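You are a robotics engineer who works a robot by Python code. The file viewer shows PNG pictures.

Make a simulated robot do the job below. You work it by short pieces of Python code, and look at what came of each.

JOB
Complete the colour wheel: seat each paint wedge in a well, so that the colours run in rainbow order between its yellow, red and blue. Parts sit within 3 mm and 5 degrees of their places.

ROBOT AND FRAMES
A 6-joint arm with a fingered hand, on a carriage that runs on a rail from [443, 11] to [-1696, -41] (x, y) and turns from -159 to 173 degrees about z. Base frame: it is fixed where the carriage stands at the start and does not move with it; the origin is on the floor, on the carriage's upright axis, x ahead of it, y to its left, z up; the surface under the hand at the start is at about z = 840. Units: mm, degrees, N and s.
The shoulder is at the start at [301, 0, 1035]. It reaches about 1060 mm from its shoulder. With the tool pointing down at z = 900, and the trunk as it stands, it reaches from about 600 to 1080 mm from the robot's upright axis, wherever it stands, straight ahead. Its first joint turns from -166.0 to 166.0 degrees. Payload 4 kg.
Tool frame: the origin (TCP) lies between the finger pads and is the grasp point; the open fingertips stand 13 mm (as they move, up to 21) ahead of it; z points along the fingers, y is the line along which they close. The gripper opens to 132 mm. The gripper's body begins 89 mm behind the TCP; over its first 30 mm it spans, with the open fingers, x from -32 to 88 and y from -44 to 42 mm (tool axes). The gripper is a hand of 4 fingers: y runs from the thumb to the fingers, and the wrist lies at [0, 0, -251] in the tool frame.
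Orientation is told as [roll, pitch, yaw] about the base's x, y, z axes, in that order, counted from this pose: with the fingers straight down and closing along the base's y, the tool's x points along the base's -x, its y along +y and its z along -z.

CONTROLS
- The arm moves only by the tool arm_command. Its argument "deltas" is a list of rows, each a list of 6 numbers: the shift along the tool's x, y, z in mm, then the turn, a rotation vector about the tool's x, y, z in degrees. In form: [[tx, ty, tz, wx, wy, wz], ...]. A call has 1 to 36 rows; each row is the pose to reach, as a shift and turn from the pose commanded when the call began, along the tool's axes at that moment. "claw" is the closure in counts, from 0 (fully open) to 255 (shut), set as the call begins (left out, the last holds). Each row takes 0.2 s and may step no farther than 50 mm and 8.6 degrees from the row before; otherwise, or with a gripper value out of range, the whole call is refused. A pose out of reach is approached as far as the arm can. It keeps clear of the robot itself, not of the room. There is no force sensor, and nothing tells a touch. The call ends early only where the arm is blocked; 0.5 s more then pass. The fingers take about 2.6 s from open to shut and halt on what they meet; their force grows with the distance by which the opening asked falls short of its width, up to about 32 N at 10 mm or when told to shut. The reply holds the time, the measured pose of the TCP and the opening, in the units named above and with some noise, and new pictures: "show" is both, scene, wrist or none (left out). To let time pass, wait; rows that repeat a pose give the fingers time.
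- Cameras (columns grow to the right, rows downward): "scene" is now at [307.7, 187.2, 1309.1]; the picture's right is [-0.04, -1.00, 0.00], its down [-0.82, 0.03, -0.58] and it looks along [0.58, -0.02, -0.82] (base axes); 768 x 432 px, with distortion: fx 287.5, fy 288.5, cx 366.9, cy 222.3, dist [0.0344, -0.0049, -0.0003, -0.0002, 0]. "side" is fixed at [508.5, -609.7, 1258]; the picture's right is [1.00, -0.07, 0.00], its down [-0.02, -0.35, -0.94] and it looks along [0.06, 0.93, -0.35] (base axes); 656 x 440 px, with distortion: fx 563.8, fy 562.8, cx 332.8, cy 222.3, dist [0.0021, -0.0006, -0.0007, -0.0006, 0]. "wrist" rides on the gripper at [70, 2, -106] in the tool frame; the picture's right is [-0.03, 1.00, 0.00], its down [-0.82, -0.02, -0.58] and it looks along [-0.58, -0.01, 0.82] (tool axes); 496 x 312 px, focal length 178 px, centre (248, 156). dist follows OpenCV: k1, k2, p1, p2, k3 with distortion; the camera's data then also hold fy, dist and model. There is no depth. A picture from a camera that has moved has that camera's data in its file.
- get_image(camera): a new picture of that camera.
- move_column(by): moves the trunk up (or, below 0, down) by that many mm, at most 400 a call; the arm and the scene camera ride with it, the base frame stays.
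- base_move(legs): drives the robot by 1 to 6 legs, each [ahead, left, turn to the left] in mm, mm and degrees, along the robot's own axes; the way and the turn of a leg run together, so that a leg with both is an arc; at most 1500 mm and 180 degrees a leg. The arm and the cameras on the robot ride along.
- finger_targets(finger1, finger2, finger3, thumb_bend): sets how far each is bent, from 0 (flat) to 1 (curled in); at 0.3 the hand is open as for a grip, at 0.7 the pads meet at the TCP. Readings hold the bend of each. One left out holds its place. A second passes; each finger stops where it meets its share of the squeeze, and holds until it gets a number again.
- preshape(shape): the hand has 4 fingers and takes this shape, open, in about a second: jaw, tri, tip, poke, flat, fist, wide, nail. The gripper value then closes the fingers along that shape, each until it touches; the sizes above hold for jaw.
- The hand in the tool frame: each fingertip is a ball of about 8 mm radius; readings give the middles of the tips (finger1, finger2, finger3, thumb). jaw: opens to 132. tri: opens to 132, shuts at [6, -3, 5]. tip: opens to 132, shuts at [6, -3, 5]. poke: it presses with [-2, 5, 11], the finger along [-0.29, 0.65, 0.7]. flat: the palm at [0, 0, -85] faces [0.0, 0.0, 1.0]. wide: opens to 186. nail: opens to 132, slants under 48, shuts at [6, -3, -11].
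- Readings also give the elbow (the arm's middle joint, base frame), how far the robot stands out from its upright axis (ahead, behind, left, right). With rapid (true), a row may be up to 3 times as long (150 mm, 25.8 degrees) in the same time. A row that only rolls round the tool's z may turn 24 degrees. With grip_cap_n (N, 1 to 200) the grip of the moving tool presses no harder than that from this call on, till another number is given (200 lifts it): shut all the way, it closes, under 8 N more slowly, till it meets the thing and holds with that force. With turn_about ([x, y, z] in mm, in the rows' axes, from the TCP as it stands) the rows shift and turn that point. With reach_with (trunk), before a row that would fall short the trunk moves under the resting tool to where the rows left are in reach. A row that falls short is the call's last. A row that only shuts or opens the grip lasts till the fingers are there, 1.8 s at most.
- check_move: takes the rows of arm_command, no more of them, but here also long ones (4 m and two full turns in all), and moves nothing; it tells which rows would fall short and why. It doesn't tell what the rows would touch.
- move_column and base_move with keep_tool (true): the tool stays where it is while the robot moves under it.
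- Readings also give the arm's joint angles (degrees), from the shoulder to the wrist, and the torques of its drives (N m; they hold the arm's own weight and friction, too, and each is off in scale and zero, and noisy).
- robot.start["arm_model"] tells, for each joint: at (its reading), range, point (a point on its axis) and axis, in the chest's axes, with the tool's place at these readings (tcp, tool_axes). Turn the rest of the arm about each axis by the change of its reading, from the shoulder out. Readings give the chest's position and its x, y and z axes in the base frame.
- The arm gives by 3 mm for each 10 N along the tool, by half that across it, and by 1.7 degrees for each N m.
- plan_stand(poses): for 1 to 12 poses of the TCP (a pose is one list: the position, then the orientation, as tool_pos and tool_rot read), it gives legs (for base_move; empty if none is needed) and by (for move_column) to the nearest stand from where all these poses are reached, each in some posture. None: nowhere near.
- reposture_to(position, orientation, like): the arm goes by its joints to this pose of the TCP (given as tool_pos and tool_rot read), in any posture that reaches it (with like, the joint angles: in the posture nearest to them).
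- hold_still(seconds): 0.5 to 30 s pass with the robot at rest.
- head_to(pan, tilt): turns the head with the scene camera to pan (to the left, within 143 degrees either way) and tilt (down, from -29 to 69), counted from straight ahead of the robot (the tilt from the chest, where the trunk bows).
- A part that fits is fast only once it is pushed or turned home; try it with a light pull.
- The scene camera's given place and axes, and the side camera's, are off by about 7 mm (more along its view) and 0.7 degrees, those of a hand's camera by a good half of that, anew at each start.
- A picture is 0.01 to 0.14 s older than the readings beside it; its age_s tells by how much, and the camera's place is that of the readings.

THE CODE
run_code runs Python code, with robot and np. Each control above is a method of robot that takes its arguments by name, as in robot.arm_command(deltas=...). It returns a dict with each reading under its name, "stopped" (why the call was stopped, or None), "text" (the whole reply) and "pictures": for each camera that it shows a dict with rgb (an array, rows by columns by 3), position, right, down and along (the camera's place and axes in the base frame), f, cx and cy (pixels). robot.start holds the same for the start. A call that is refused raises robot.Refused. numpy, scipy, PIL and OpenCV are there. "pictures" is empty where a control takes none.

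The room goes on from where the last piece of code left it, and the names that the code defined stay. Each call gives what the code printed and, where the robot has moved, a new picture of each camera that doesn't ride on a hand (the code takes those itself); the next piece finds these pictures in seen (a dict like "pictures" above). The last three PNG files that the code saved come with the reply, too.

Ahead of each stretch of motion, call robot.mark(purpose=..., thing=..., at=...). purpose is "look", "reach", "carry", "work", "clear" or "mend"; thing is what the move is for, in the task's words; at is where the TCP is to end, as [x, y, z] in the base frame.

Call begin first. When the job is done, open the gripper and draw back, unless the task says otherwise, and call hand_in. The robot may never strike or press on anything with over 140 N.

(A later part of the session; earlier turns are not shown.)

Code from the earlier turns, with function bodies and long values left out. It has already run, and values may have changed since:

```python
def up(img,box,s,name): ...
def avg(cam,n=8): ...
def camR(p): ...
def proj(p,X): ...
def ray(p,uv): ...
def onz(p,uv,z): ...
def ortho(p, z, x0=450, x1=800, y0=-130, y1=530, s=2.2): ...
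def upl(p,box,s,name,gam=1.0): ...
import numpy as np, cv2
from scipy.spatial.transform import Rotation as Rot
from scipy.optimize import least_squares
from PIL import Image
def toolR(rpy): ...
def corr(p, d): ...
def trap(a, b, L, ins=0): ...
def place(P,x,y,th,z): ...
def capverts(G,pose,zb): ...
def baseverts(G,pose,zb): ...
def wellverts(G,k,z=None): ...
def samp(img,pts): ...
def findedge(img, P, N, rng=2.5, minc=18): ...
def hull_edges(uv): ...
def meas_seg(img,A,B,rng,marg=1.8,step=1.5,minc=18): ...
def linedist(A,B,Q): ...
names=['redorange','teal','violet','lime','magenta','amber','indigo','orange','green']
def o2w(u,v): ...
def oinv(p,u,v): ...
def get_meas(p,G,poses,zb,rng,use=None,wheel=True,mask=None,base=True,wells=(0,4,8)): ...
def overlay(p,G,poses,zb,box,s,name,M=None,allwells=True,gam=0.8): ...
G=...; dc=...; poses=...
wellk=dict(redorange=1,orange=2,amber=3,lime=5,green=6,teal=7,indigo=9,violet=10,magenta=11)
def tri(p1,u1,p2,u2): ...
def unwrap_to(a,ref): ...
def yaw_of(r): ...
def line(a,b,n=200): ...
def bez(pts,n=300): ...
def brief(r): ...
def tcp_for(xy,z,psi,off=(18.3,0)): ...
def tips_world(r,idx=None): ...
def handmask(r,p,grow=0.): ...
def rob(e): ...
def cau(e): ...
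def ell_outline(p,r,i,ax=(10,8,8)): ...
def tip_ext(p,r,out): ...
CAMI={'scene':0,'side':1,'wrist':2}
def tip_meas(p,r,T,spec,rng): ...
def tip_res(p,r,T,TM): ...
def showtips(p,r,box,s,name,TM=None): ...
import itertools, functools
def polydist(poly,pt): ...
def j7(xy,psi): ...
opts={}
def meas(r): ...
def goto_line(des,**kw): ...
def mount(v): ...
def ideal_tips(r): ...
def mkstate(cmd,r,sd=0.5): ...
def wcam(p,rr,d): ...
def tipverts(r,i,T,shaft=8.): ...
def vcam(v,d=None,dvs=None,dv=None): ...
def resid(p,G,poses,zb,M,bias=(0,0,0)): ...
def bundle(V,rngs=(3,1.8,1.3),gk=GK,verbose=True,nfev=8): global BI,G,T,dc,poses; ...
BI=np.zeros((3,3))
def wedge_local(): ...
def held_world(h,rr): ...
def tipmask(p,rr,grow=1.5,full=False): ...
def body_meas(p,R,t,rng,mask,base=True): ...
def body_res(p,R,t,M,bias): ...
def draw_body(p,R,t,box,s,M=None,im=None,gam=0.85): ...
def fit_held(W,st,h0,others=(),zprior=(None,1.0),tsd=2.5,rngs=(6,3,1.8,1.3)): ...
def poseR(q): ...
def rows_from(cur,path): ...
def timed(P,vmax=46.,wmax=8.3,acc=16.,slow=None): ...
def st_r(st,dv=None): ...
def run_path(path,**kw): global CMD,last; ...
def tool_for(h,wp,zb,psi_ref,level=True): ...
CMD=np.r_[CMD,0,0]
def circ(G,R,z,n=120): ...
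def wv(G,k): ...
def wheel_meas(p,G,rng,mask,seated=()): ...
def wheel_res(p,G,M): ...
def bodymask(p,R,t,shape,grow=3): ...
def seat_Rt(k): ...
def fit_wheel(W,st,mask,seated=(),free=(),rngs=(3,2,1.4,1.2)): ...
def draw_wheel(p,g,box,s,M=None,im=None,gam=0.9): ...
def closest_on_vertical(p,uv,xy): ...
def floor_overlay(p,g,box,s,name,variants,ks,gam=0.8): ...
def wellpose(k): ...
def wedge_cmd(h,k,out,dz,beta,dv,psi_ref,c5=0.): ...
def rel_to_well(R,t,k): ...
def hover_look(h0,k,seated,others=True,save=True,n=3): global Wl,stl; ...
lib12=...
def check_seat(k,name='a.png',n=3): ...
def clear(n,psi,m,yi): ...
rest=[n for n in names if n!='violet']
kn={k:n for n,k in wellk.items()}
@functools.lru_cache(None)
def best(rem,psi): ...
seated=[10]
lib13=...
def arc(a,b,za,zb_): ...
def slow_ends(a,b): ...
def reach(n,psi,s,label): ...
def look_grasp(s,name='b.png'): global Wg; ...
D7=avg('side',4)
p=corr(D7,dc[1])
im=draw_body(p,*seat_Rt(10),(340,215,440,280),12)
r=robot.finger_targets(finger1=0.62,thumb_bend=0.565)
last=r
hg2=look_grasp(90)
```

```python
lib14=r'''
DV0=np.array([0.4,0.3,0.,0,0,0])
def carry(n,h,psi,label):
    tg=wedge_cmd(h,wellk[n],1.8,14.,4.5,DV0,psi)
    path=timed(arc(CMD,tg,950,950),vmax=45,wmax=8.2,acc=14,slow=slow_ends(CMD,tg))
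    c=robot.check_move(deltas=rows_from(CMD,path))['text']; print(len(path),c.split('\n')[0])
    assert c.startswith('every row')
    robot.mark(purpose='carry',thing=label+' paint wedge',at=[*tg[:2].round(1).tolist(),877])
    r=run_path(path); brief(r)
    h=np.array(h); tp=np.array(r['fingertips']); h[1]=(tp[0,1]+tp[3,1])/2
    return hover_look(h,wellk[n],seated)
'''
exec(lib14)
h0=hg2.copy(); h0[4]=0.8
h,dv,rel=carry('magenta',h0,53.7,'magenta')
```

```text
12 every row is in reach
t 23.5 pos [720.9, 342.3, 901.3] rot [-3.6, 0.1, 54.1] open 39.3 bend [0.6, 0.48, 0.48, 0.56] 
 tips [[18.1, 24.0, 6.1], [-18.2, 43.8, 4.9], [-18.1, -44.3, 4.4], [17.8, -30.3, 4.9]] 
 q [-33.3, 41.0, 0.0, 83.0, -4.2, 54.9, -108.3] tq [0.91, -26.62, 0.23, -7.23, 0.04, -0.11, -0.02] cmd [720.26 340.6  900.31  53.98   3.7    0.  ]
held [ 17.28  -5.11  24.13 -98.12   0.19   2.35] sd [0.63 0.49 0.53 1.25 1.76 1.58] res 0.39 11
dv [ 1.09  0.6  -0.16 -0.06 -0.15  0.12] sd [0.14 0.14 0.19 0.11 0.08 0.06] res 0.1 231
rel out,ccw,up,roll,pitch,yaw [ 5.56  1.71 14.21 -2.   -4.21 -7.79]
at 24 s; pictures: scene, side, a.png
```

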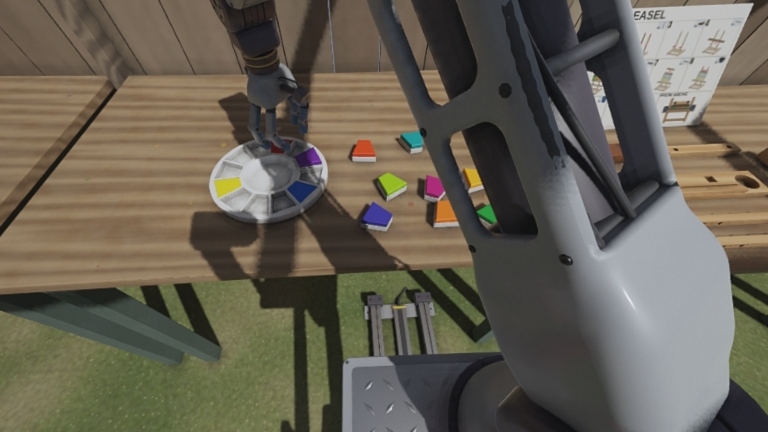

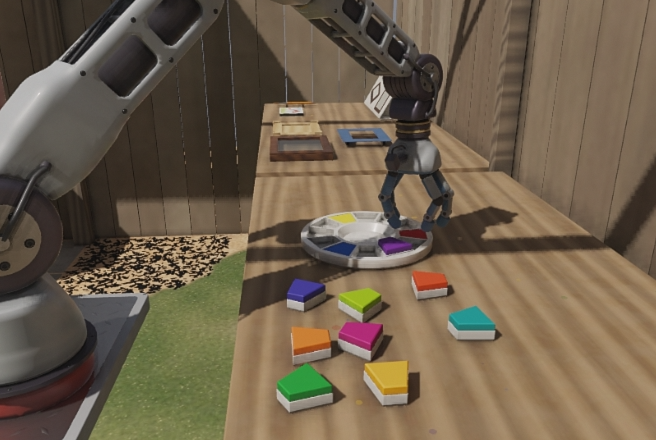

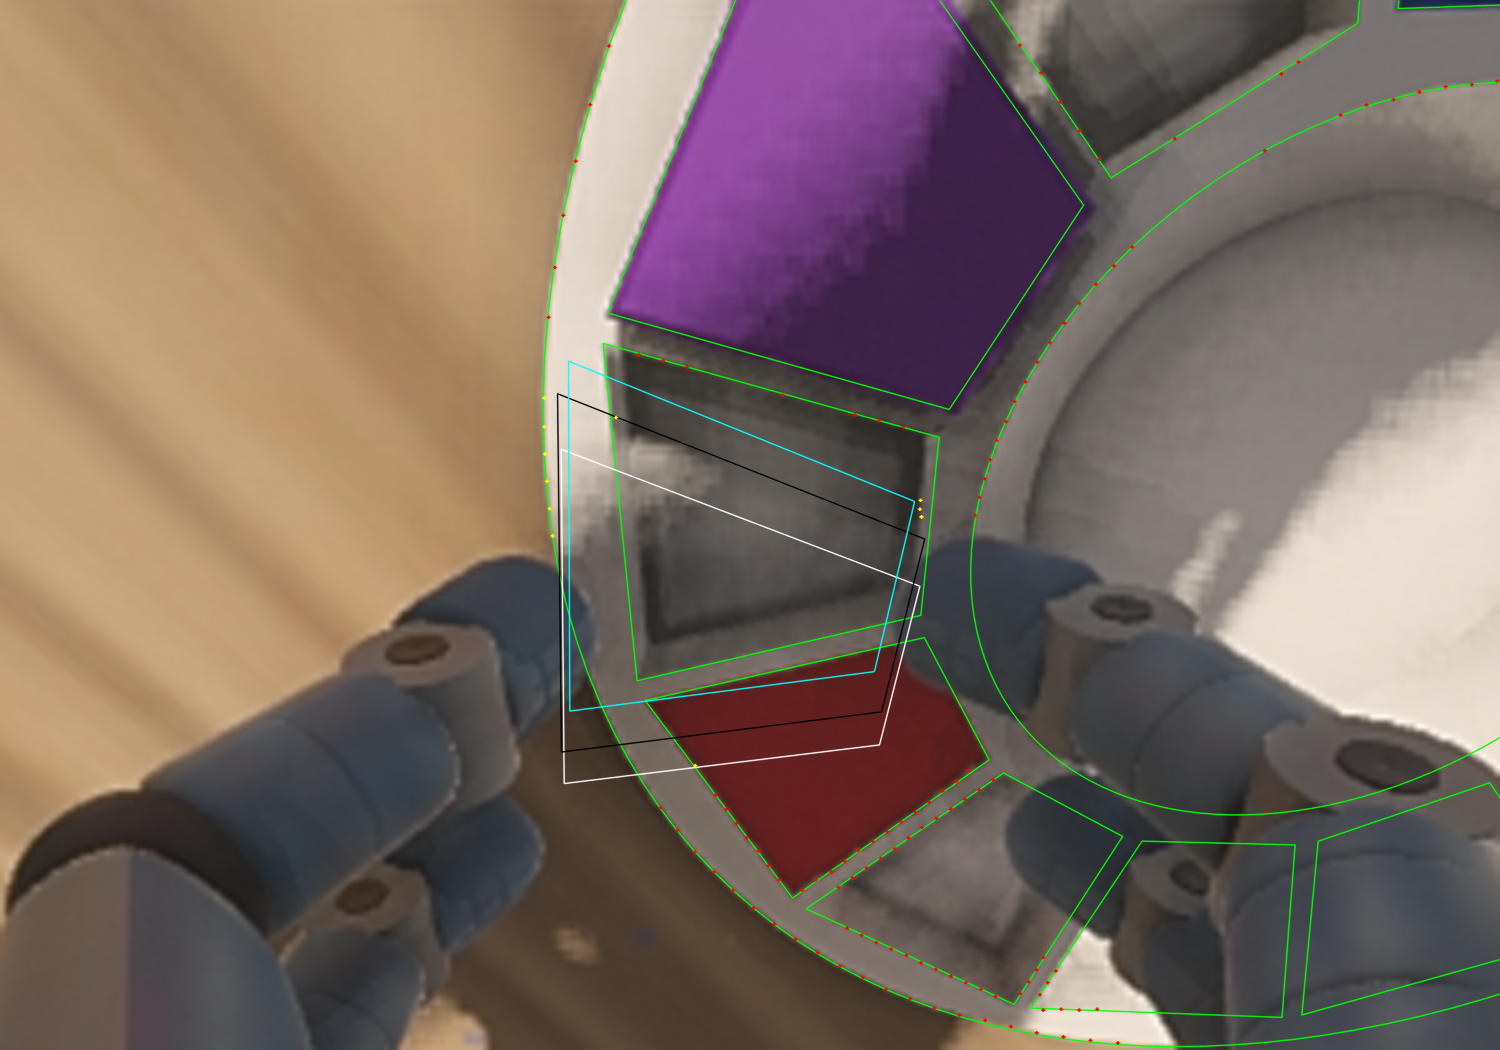

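```python
lib15=r'''
def refit_table(ns,views,init=None,rngs=(3,2,1.4,1.2)):
    zb={n:G['z0'] for n in names}; out={}
    for n in ns:
        x=np.array(poses[n] if not init or n not in init else init[n],float)
        for rng in rngs:
            ps={m:poses[m] for m in ontable}; ps[n]=x
            Ms=[get_meas(p,G,ps,zb,rng,use=[n],wheel=False) for c,p in views]
            x=least_squares(lambda x:np.concatenate([cau(resid(p,G,{n:x},zb,M,BI[CAMI[c]])/(0.3 if rng<2.5 else 1)) for (c,p),M in zip(views,Ms)]),x).x
        out[n]=x; print(n,x.round(1),'moved',(x-poses[n]).round(1))
    return out
def scene_cam(S,skip=()):
    """scene camera, re-registered on the wedges and wheel that it sees"""
    p0=corr(S,dc[0]); zb={n:G['z0'] for n in names}; d=np.zeros(6); ps={m:poses[m] for m in ontable}
    for rng in (2.5,1.5,1.2):
        M=get_meas(corr(p0,d),G,ps,zb,rng,use=[m for m in ontable if m not in skip])
        d=least_squares(lambda d:np.r_[cau(resid(corr(p0,d),G,ps,zb,M,BI[0])/0.3)*.4,d/[1,1,1,.1,.1,.1]],d).x
    return corr(p0,d)
'''
exec(lib15); ontable=[n for n in names if n!='violet']
D8=avg('side',5); S8=avg('scene',5); pd=corr(D8,dc[1]); ps_=scene_cam(S8,skip=('magenta','amber','green','orange'))
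upl(D8,(270,280,420,415),9,'a.png',0.9)
Image.fromarray(ortho(dict(pd),G['z0']+23,x0=500,x1=680,y0=-110,y1=130,s=5)).save('b.png')
upl(D8,(350,215,440,275),14,'c.png',0.85)
```

```text
at 24 s; pictures: a.png, b.png, c.png
```

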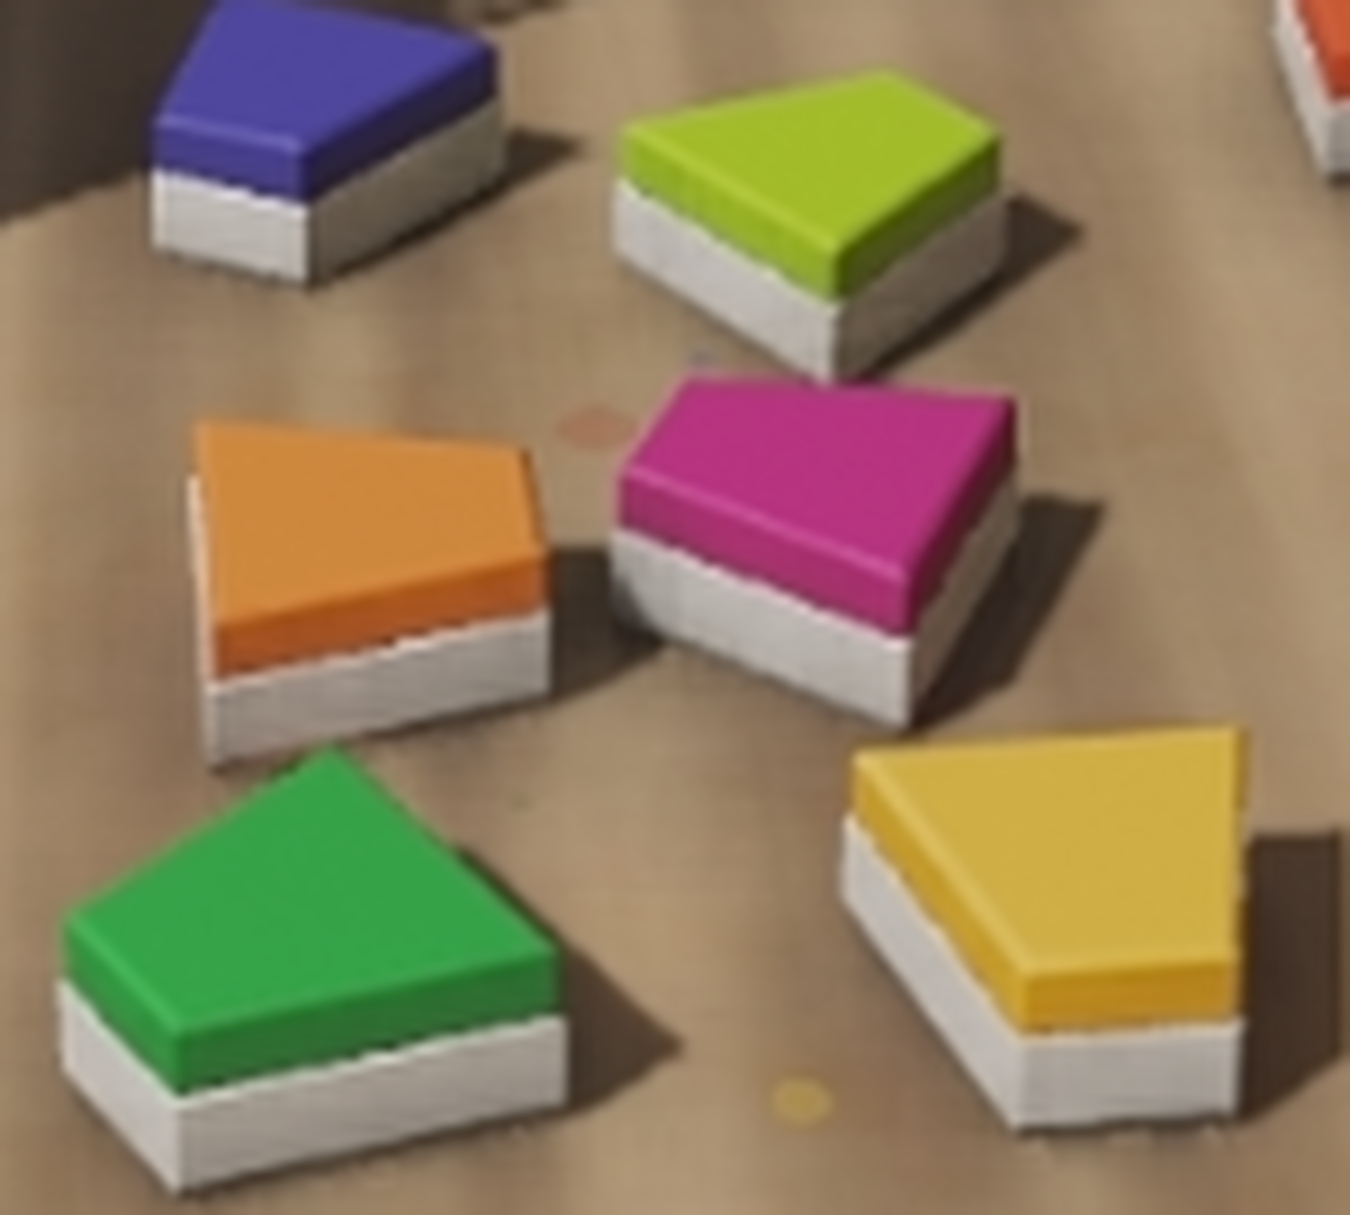

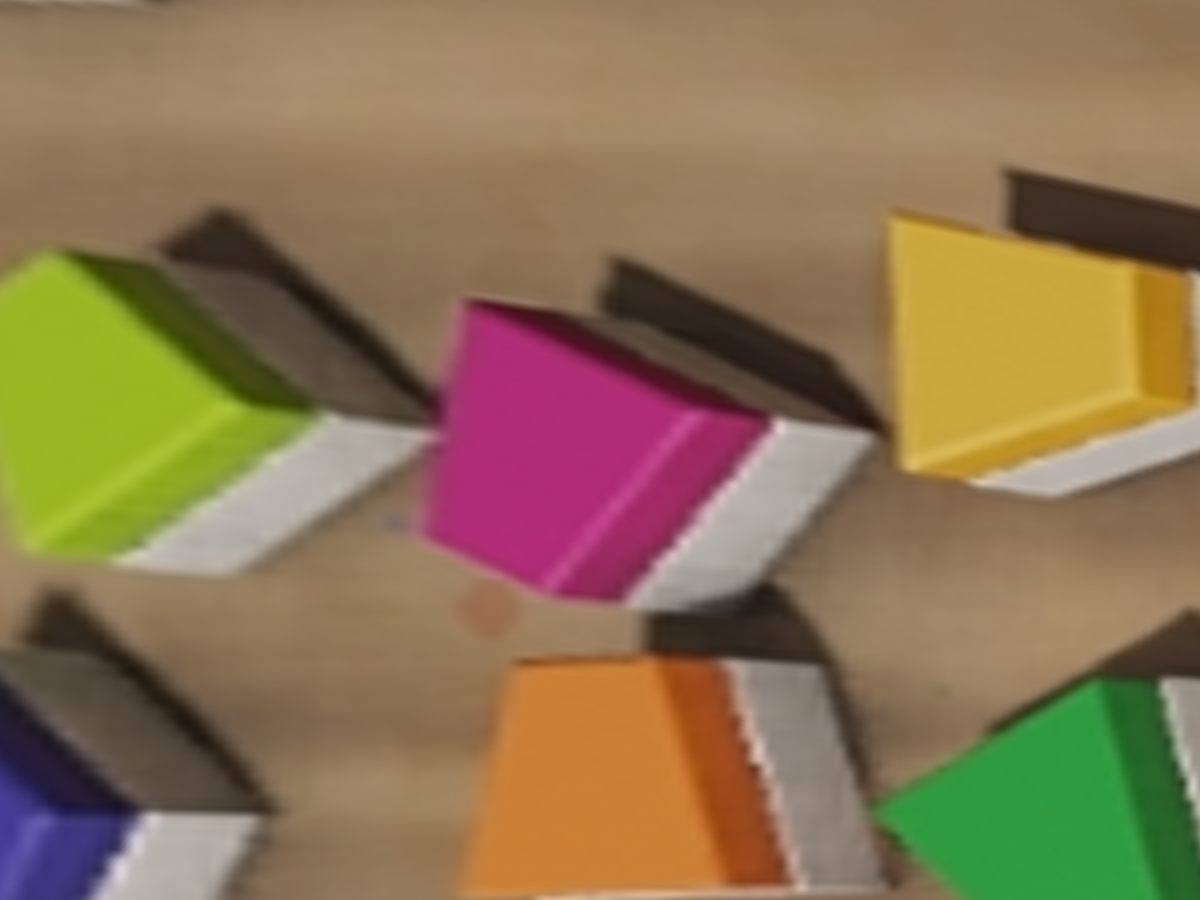

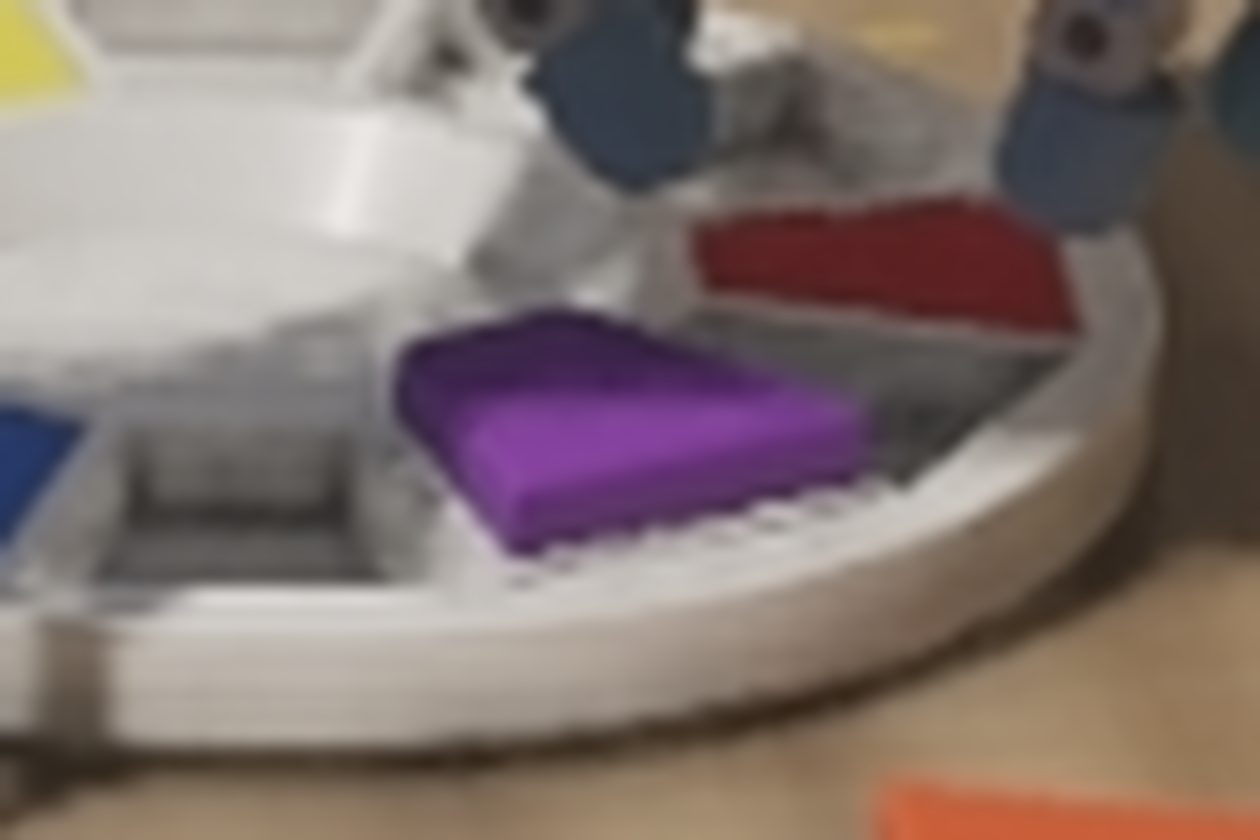

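```python
c4=np.array([[680-v/5,130-u/5] for u,v in [(465,300),(700,410),(420,535),(545,595)]]); w=c4[:2].mean(0); m=c4[2:].mean(0); d=w-m
o=refit_table(['magenta','orange','lime','amber','green'],[('side',pd)],init={'magenta':np.r_[(w+m)/2,np.degrees(np.arctan2(d[1],d[0]))]})
poses['magenta']=o['magenta']
o2=refit_table(['magenta'],[('side',pd),('scene',ps_)]); poses['magenta']=o2['magenta']
zb={n:G['z0'] for n in names}
overlay(pd,G,{n:poses[n] for n in ontable},zb,(270,280,420,415),8,'a.png')
overlay(ps_,G,{n:poses[n] for n in ontable},zb,(355,160,500,240),9,'b.png')
def room(n,psi,pts):
    R=toolR([0,0,psi]); c=poses[n][:2]
    for x,y in pts:
        q=c+(R@np.array([x,y,0]))[:2]
        ds={m:polydist(place(trap(G['a'],G['b'],G['L']),*poses[m],0)[:,:2],q) for m in ontable if m!=n}; m=min(ds,key=ds.get); print((x,y),m,round(ds[m],1))
print('magenta'); room('magenta',poses['magenta'][2]+90,[(0,32),(0,36),(0,40),(0,45),(0,-40),(-36,40),(-36,45),(-36,-45)])
print('orange'); room('orange',poses['orange'][2]+90,[(0,32),(0,36),(0,40),(0,45),(-36,40),(-36,45)])
```

```text
magenta [588.   23.7 -25.5] moved [-15.9  10.4   7.4]
orange [ 523.4   13.8 -178. ] moved [-0.6  0.1 -0.5]
lime [ 604.   117.3 -145.6] moved [ 0.2 -0.1 -0.2]
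amber [613.3 -71.8  93. ] moved [ 0.1  0.1 -0.1]
green [511.2 -77.   30.3] moved [-0.1 -0.  -0.1]
magenta [588.   23.7 -25.5] moved [ 0. -0. -0.]
magenta
(0, 32) orange 14.3
(0, 36) orange 13.0
(0, 40) orange 12.8
(0, 45) orange 13.9
(0, -40) amber 53.1
(-36, 40) lime 30.5
(-36, 45) lime 33.0
(-36, -45) lime 63.3
orange
(0, 32) magenta 7.5
(0, 36) magenta 4.8
(0, 40) magenta 2.1
(0, 45) magenta -1.3
(-36, 40) magenta 28.4
(-36, 45) magenta 25.0
at 24 s; pictures: a.png, b.png
```

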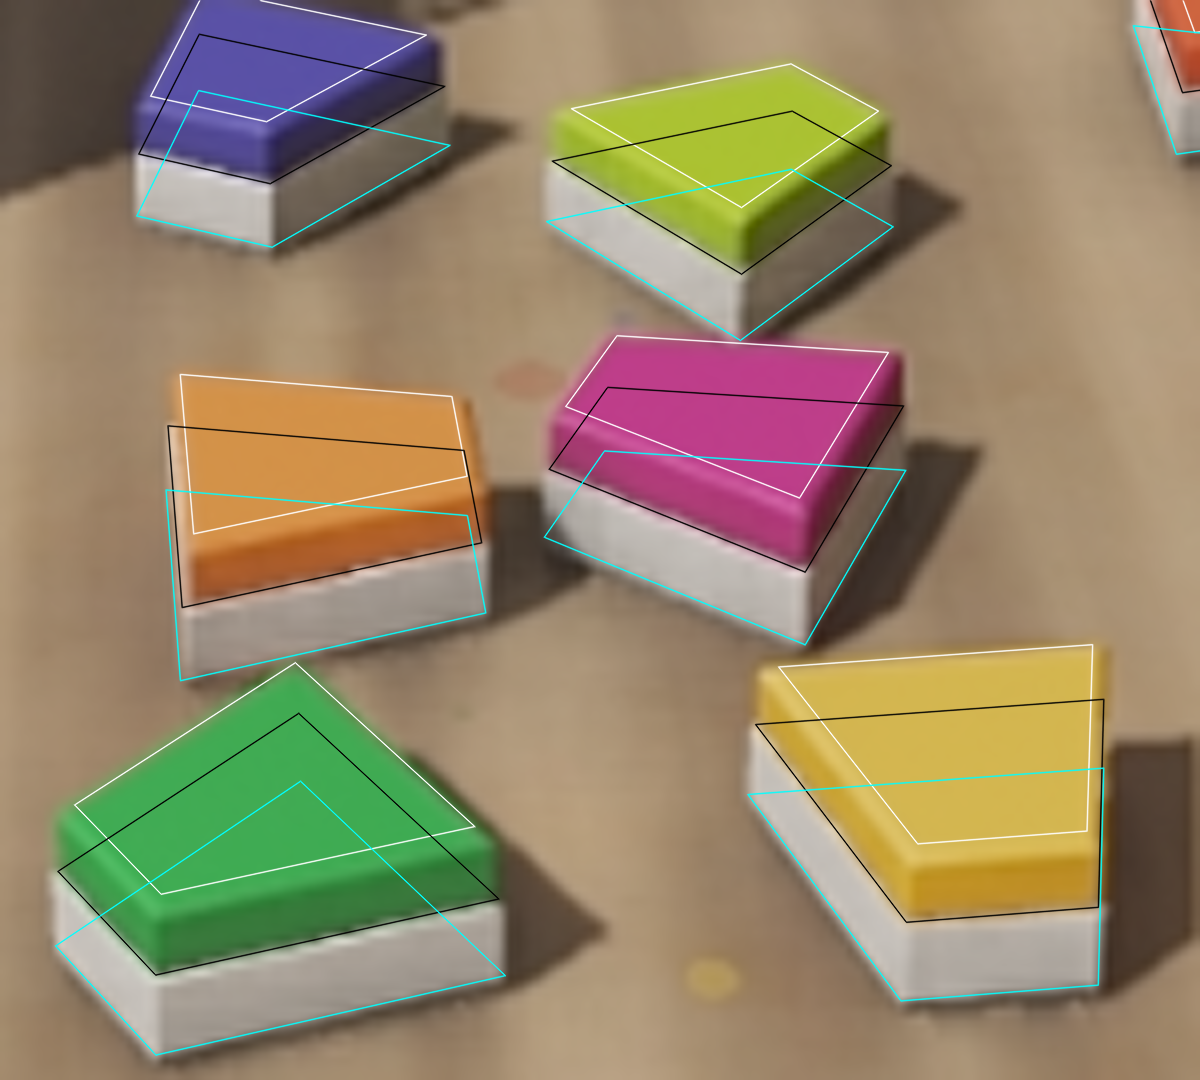

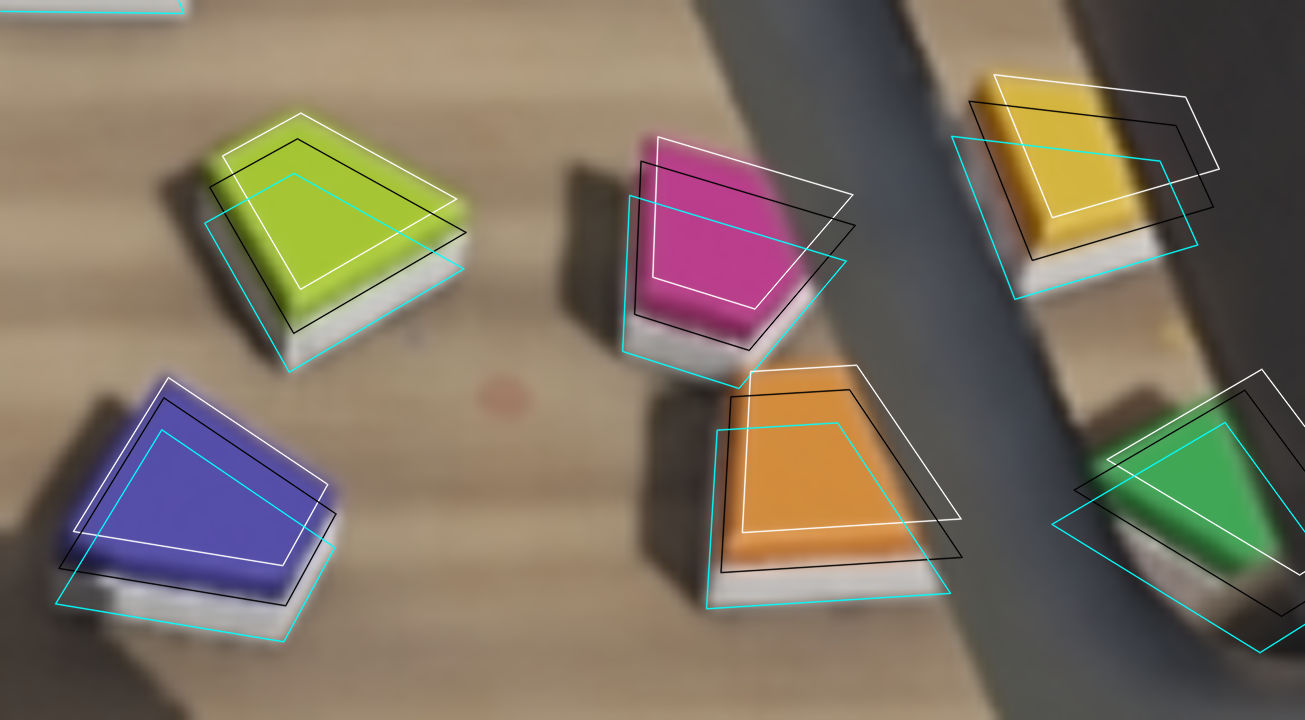

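```python
lib16=r'''
GZ=22.0
def reach(n,psi,s,label,purpose='reach',offx=18.,za=945,**kw):
    psi=unwrap_to(poses[n][2]+s,psi)
    tg=np.r_[tcp_for(poses[n],G['z0']+GZ,psi,off=(offx,0.)),0,0]
    path=timed(arc(CMD,tg,za,945),vmax=47,wmax=8.4,acc=18,slow=slow_ends(CMD,tg))
    c=robot.check_move(deltas=rows_from(CMD,path))['text']; print(len(path),c.split('\n')[0])
    assert c.startswith('every row')
    robot.mark(purpose=purpose,thing=label+' paint wedge',at=tg[:3].round(1).tolist())
    r=run_path(path,**kw); brief(r)
    return look_grasp(s,h0=[offx,0,GZ,-s,0,0])
def look_grasp(s,name='b.png',h0=None,tsd=0.2):
    global Wg
    Wg=avg('wrist',3); st=mkstate(CMD,last)
    h,inf=fit_held(Wg,st,[18,0,GZ,-s,0,0] if h0 is None else h0,tsd=tsd,zprior=(None,0.8),rngs=(5,3,1.8,1.3))
    print('in tool',h.round(2),round(inf['res'],2),inf['n'])
    Image.fromarray(draw_body(inf['pw'],inf['R'],inf['t'],(120,20,400,230),4,inf['Mw'])).save(name)
    return h
'''
exec(lib16)
hg=reach('magenta',64,90,'magenta',purpose='mend',offx=19.,za=935,claw=128,grip_cap_n=200)
```

```text
11 every row is in reach
t 26.1 pos [595.1, 41.4, 866.1] rot [-0.1, 0.2, 64.6] open 64.9 bend [0.5, 0.5, 0.5, 0.5] 
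 tips [[17.7, 40.9, 5.0], [-17.2, 40.4, 5.6], [-18.4, -40.6, 5.0], [18.0, -40.1, 4.2]] 
 q [-5.9, 21.6, 0.0, 126.4, -0.3, 32.1, -148.4] tq [-0.19, -17.28, 0.24, -5.47, -0.08, -0.02, 0.05] cmd [596.23  40.83 865.74  64.47   0.     0.  ]
in tool [ 18.16   1.35  21.48 -90.19   0.    -0.02] 0.12 77
at 26 s; pictures: scene, side, b.png
```

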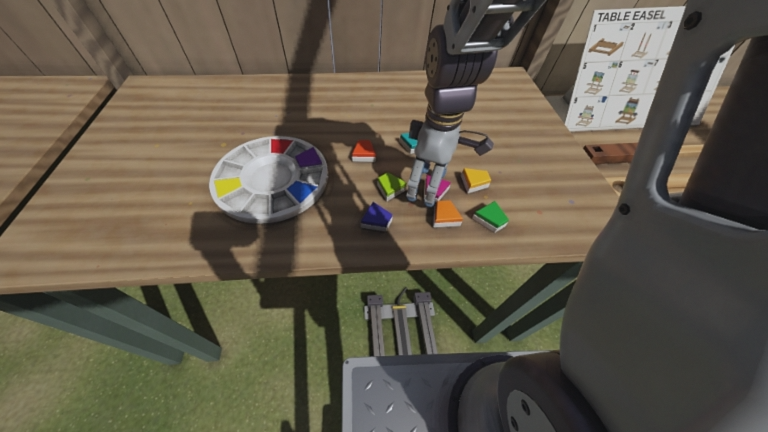

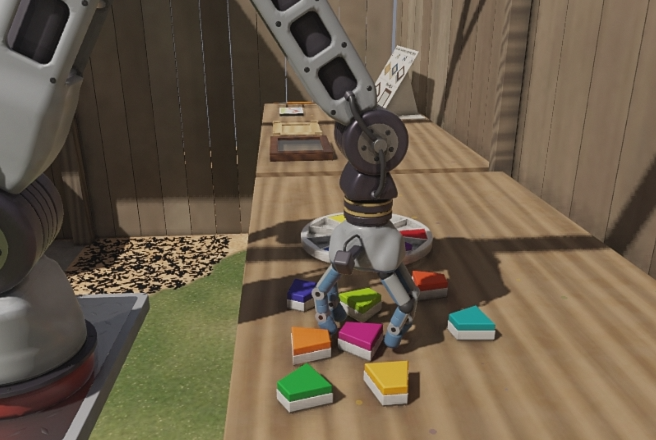

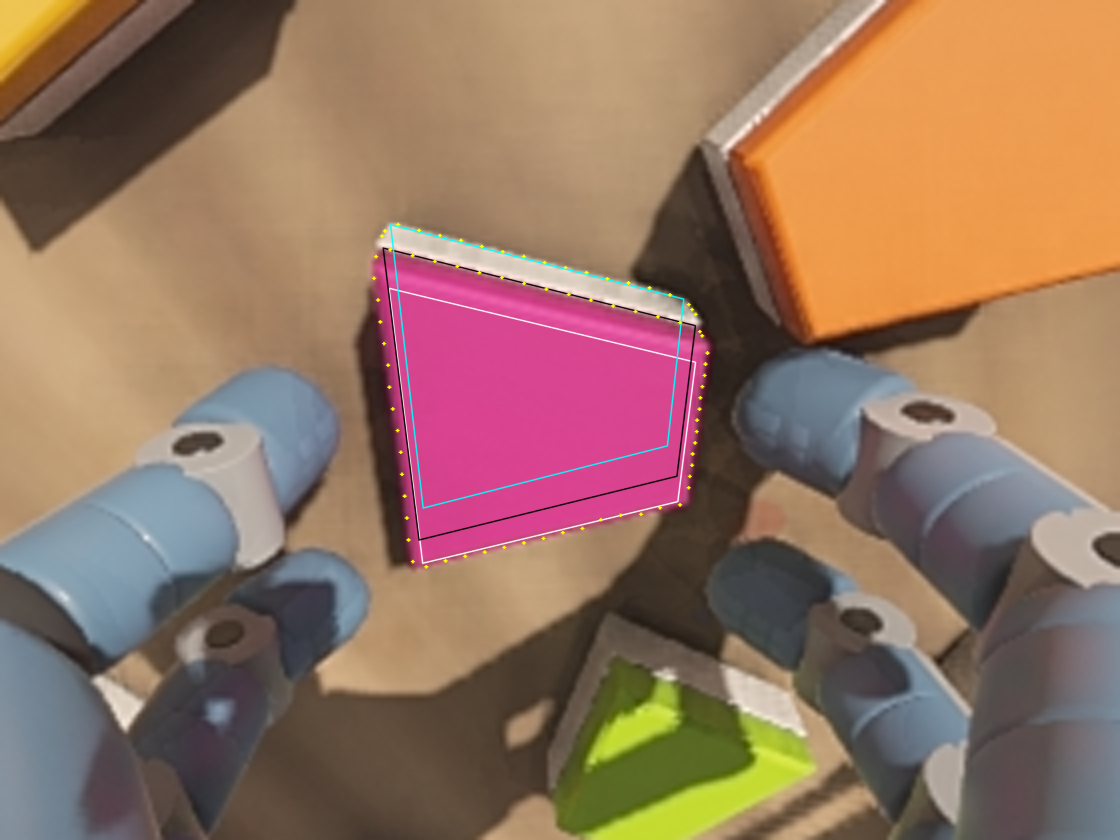

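```python
r=robot.finger_targets(finger1=0.66,thumb_bend=0.585); last=r; brief(r)
hg2=look_grasp(90,h0=[18,(r['fingertips'][0][1]+r['fingertips'][3][1])/2,22,-90,0,0],tsd=2)
```

```text
t 27.3 pos [597.1, 41.6, 867.1] rot [-0.1, 0.3, 64.6] open 43.2 bend [0.56, 0.5, 0.5, 0.59] 
 tips [[17.3, 29.9, 7.3], [-17.2, 40.4, 5.6], [-18.4, -40.6, 5.0], [18.3, -28.6, 4.8]] 
 q [-6.0, 21.5, 0.0, 126.3, -0.4, 32.4, -148.2] tq [0.33, -15.77, 0.27, -4.32, 0.15, 0.15, 0.01] cmd [596.23  40.83 865.74  64.47   0.     0.  ]
in tool [ 18.72   0.71  22.45 -90.08   0.38  -0.4 ] 0.08 61
at 27 s; pictures: scene, side, b.png
```

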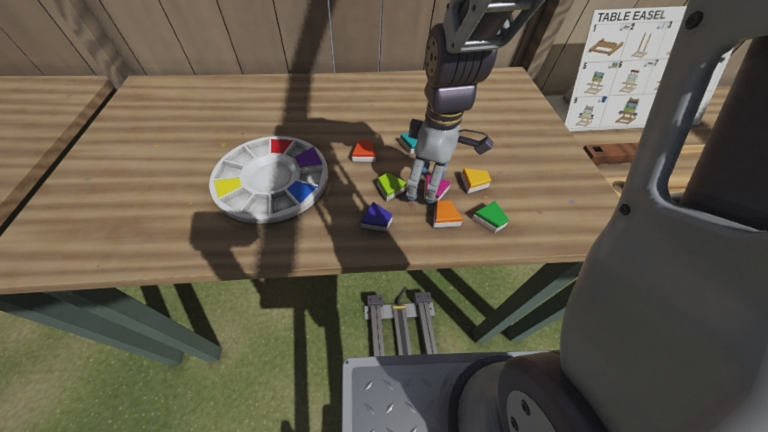

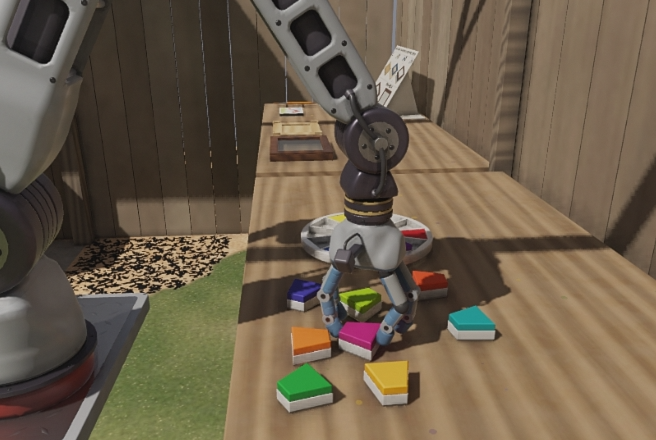

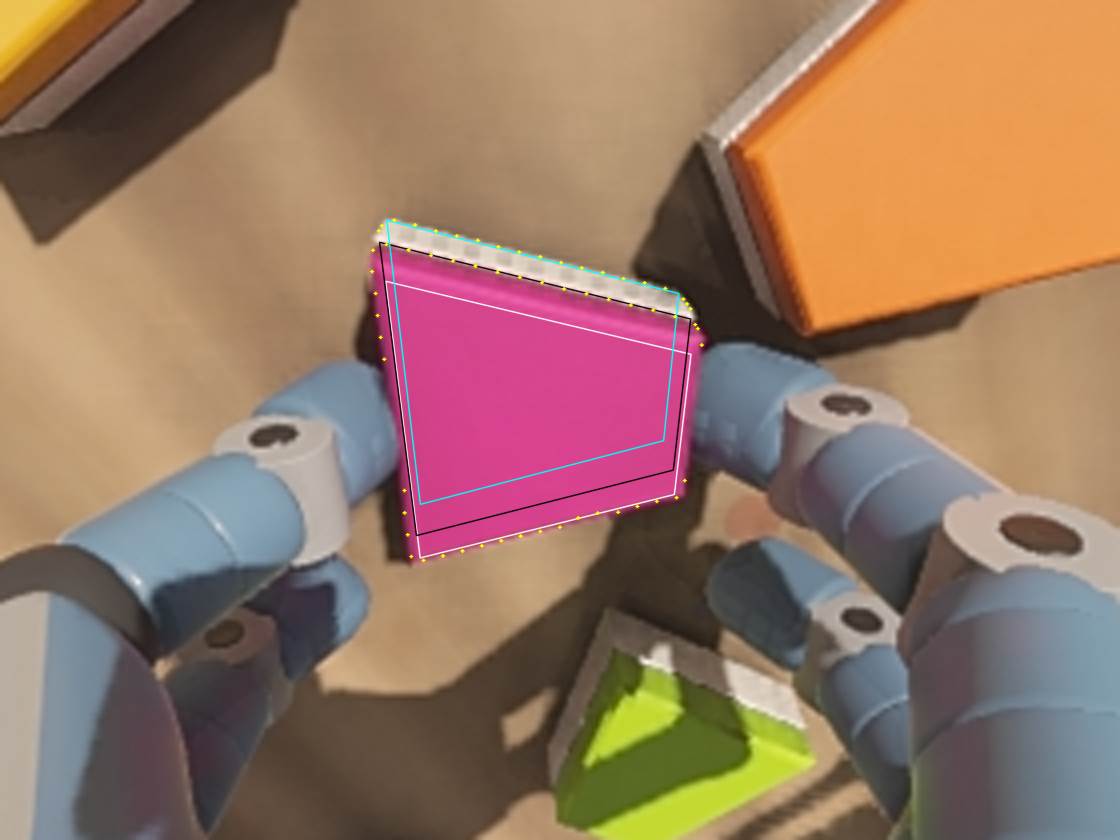

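```python
lib17=r'''
def lift(n,s,label,dz=34):
    wp=wellpose(wellk[n]); robot.mark(purpose='carry',thing=label+' paint wedge',at=[*wedge_cmd([18,0,23,-s,0,0],wellk[n],0,-7,0,DV0,CMD[3])[:3].round(1).tolist()])
    r=run_path([CMD+[0,0,dz*f,0,0,0] for f in (0.15,0.45,0.8,1.0)]); brief(r)
    global Wg
    Wg=avg('wrist',3); st=mkstate(CMD,last); tp=np.array(r['fingertips'])
    h,inf=fit_held(Wg,st,[18.3,(tp[0,1]+tp[3,1])/2-1,23.3,-s,2.5,0],others=[('side',avg('side',2))],zprior=(None,1.0),rngs=(5,3,1.8,1.3,1.2))
    print('in tool',h.round(2),inf['sd'].round(2),round(inf['res'],2),inf['n'])
    Image.fromarray(draw_body(inf['pw'],inf['R'],inf['t'],(160,40,360,200),6,inf['Mw'])).save('b.png')
    return h,(inf['res']<0.25 and inf['n']>35 and 41<r['opening']<45.5)
def carry(n,h,psi,label,c5=0.):
    tg=wedge_cmd(h,wellk[n],1.8,14.,4.5,DV0,psi,c5)
    a=CMD.copy(); a[2]=925; b=tg.copy(); b[2]=945
    path=timed(bez([CMD,a,b,b,tg],500),vmax=42,wmax=8.0,acc=12,slow=lambda P:7+0.9*np.linalg.norm(P[:,:3]-tg[:3],axis=1))
    c=robot.check_move(deltas=rows_from(CMD,path))['text']; print(len(path),c.split('\n')[0])
    assert c.startswith('every row')
    r=run_path(path); brief(r)
    return hover_look(h,wellk[n],seated)
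'''
exec(lib17)
h0,ok=lift('magenta',90,'magenta'); print(ok)
```

```text
t 28.5 pos [595.9, 41.6, 900.5] rot [-0.2, 0.2, 64.6] open 43.2 bend [0.54, 0.5, 0.5, 0.59] 
 tips [[18.1, 32.6, 7.9], [-17.2, 40.4, 5.6], [-18.4, -40.6, 5.0], [18.1, -25.5, 3.6]] 
 q [-6.0, 17.7, 0.0, 125.0, -0.3, 37.3, -148.3] tq [0.66, -16.15, 0.32, -6.14, 0.0, 0.07, 0.0] cmd [596.23  40.83 899.74  64.47   0.     0.  ]
in tool [ 18.58   3.14  22.96 -89.71   3.65  -0.62] [0.2  0.3  0.38 0.35 0.82 0.61] 0.11 58
True
at 29 s; pictures: scene, side, b.png
```

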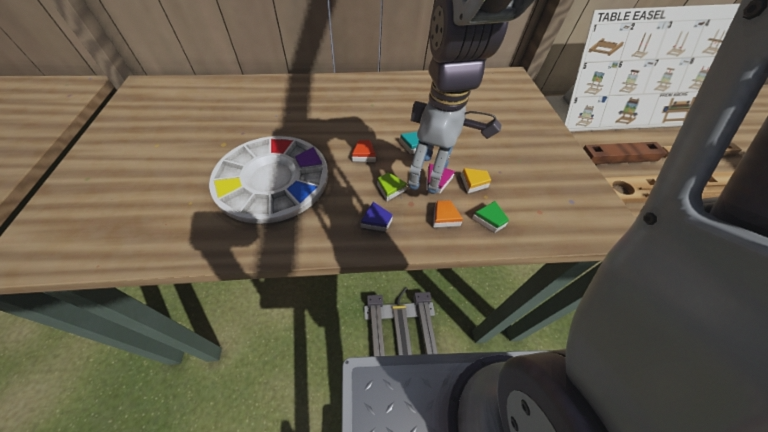

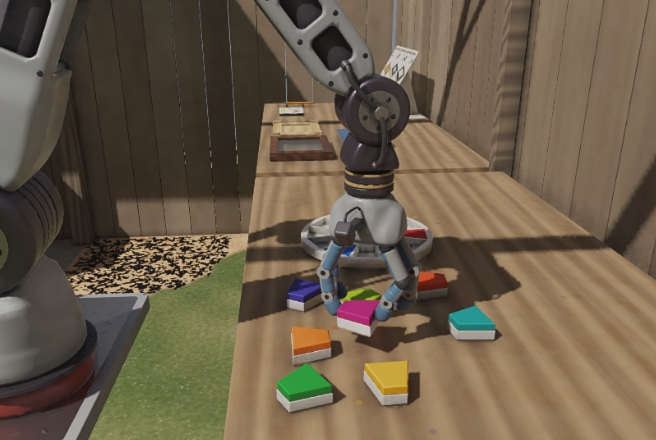

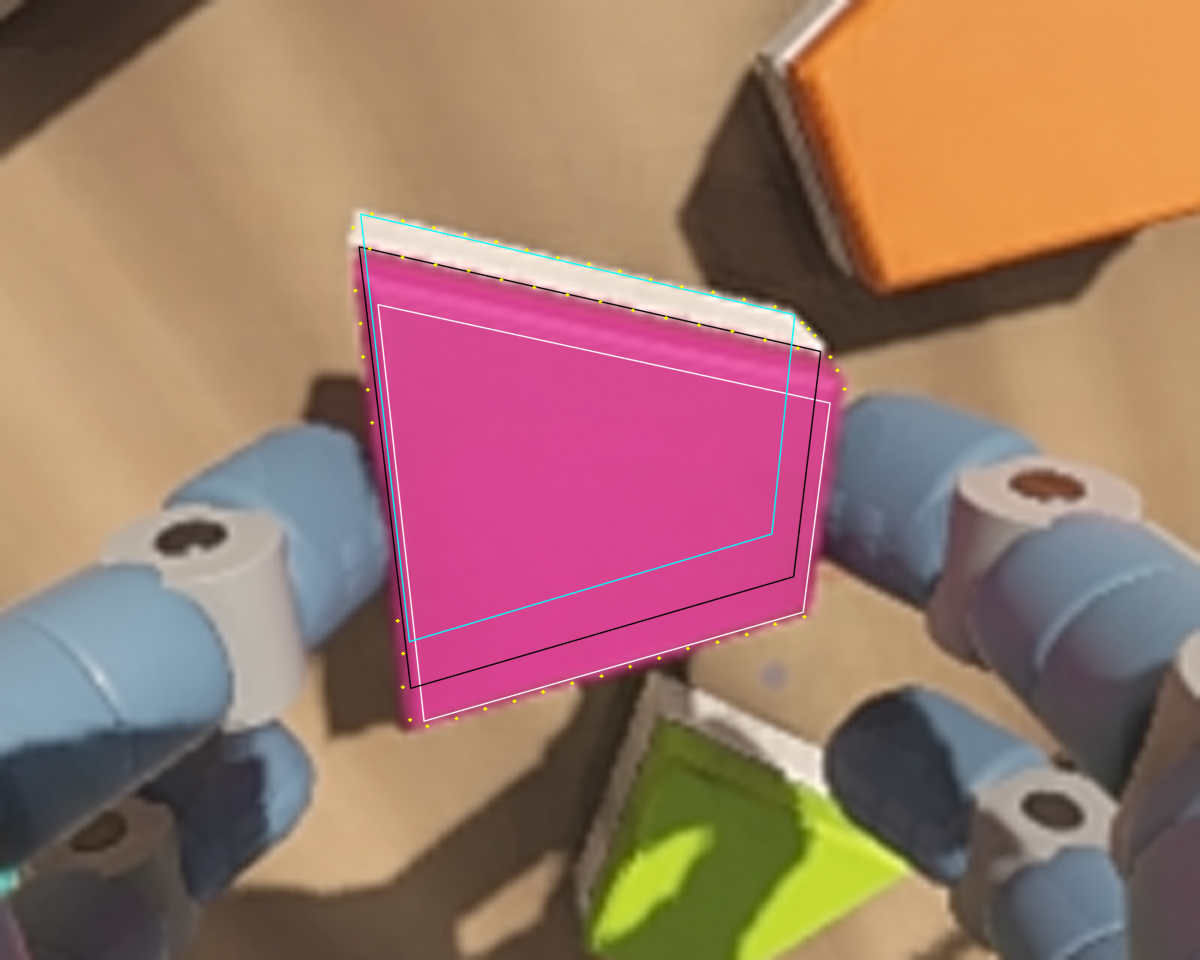

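```python
DV0=np.array([0.9,0.5,0.,0,0,0.1])
h,dv,rel=carry('magenta',h0,53.7,'magenta')
```

```text
12 every row is in reach
t 31.3 pos [722.4, 338.0, 899.0] rot [-0.9, 0.1, 53.3] open 43.3 bend [0.54, 0.5, 0.5, 0.59] 
 tips [[18.1, 32.6, 7.9], [-17.2, 40.4, 5.6], [-18.4, -40.6, 5.0], [18.1, -25.5, 3.6]] 
 q [-31.9, 41.7, 0.0, 82.0, -0.9, 56.2, -110.8] tq [0.24, -26.86, 0.29, -7.35, 0.03, -0.04, 0.04] cmd [725.06 336.86 899.2   53.31   0.85   0.  ]
held [ 18.45   2.96  23.03 -89.91   3.57  -2.89] sd [0.2  0.41 0.42 0.37 1.14 0.77] res 0.21 48
dv [-1.63  0.55 -1.15 -0.08 -0.08 -0.04] sd [0.15 0.17 0.19 0.12 0.09 0.07] res 0.09 199
rel out,ccw,up,roll,pitch,yaw [-0.09 -1.33 12.78  2.85 -4.55 -0.32]
at 31 s; pictures: scene, side, a.png
```

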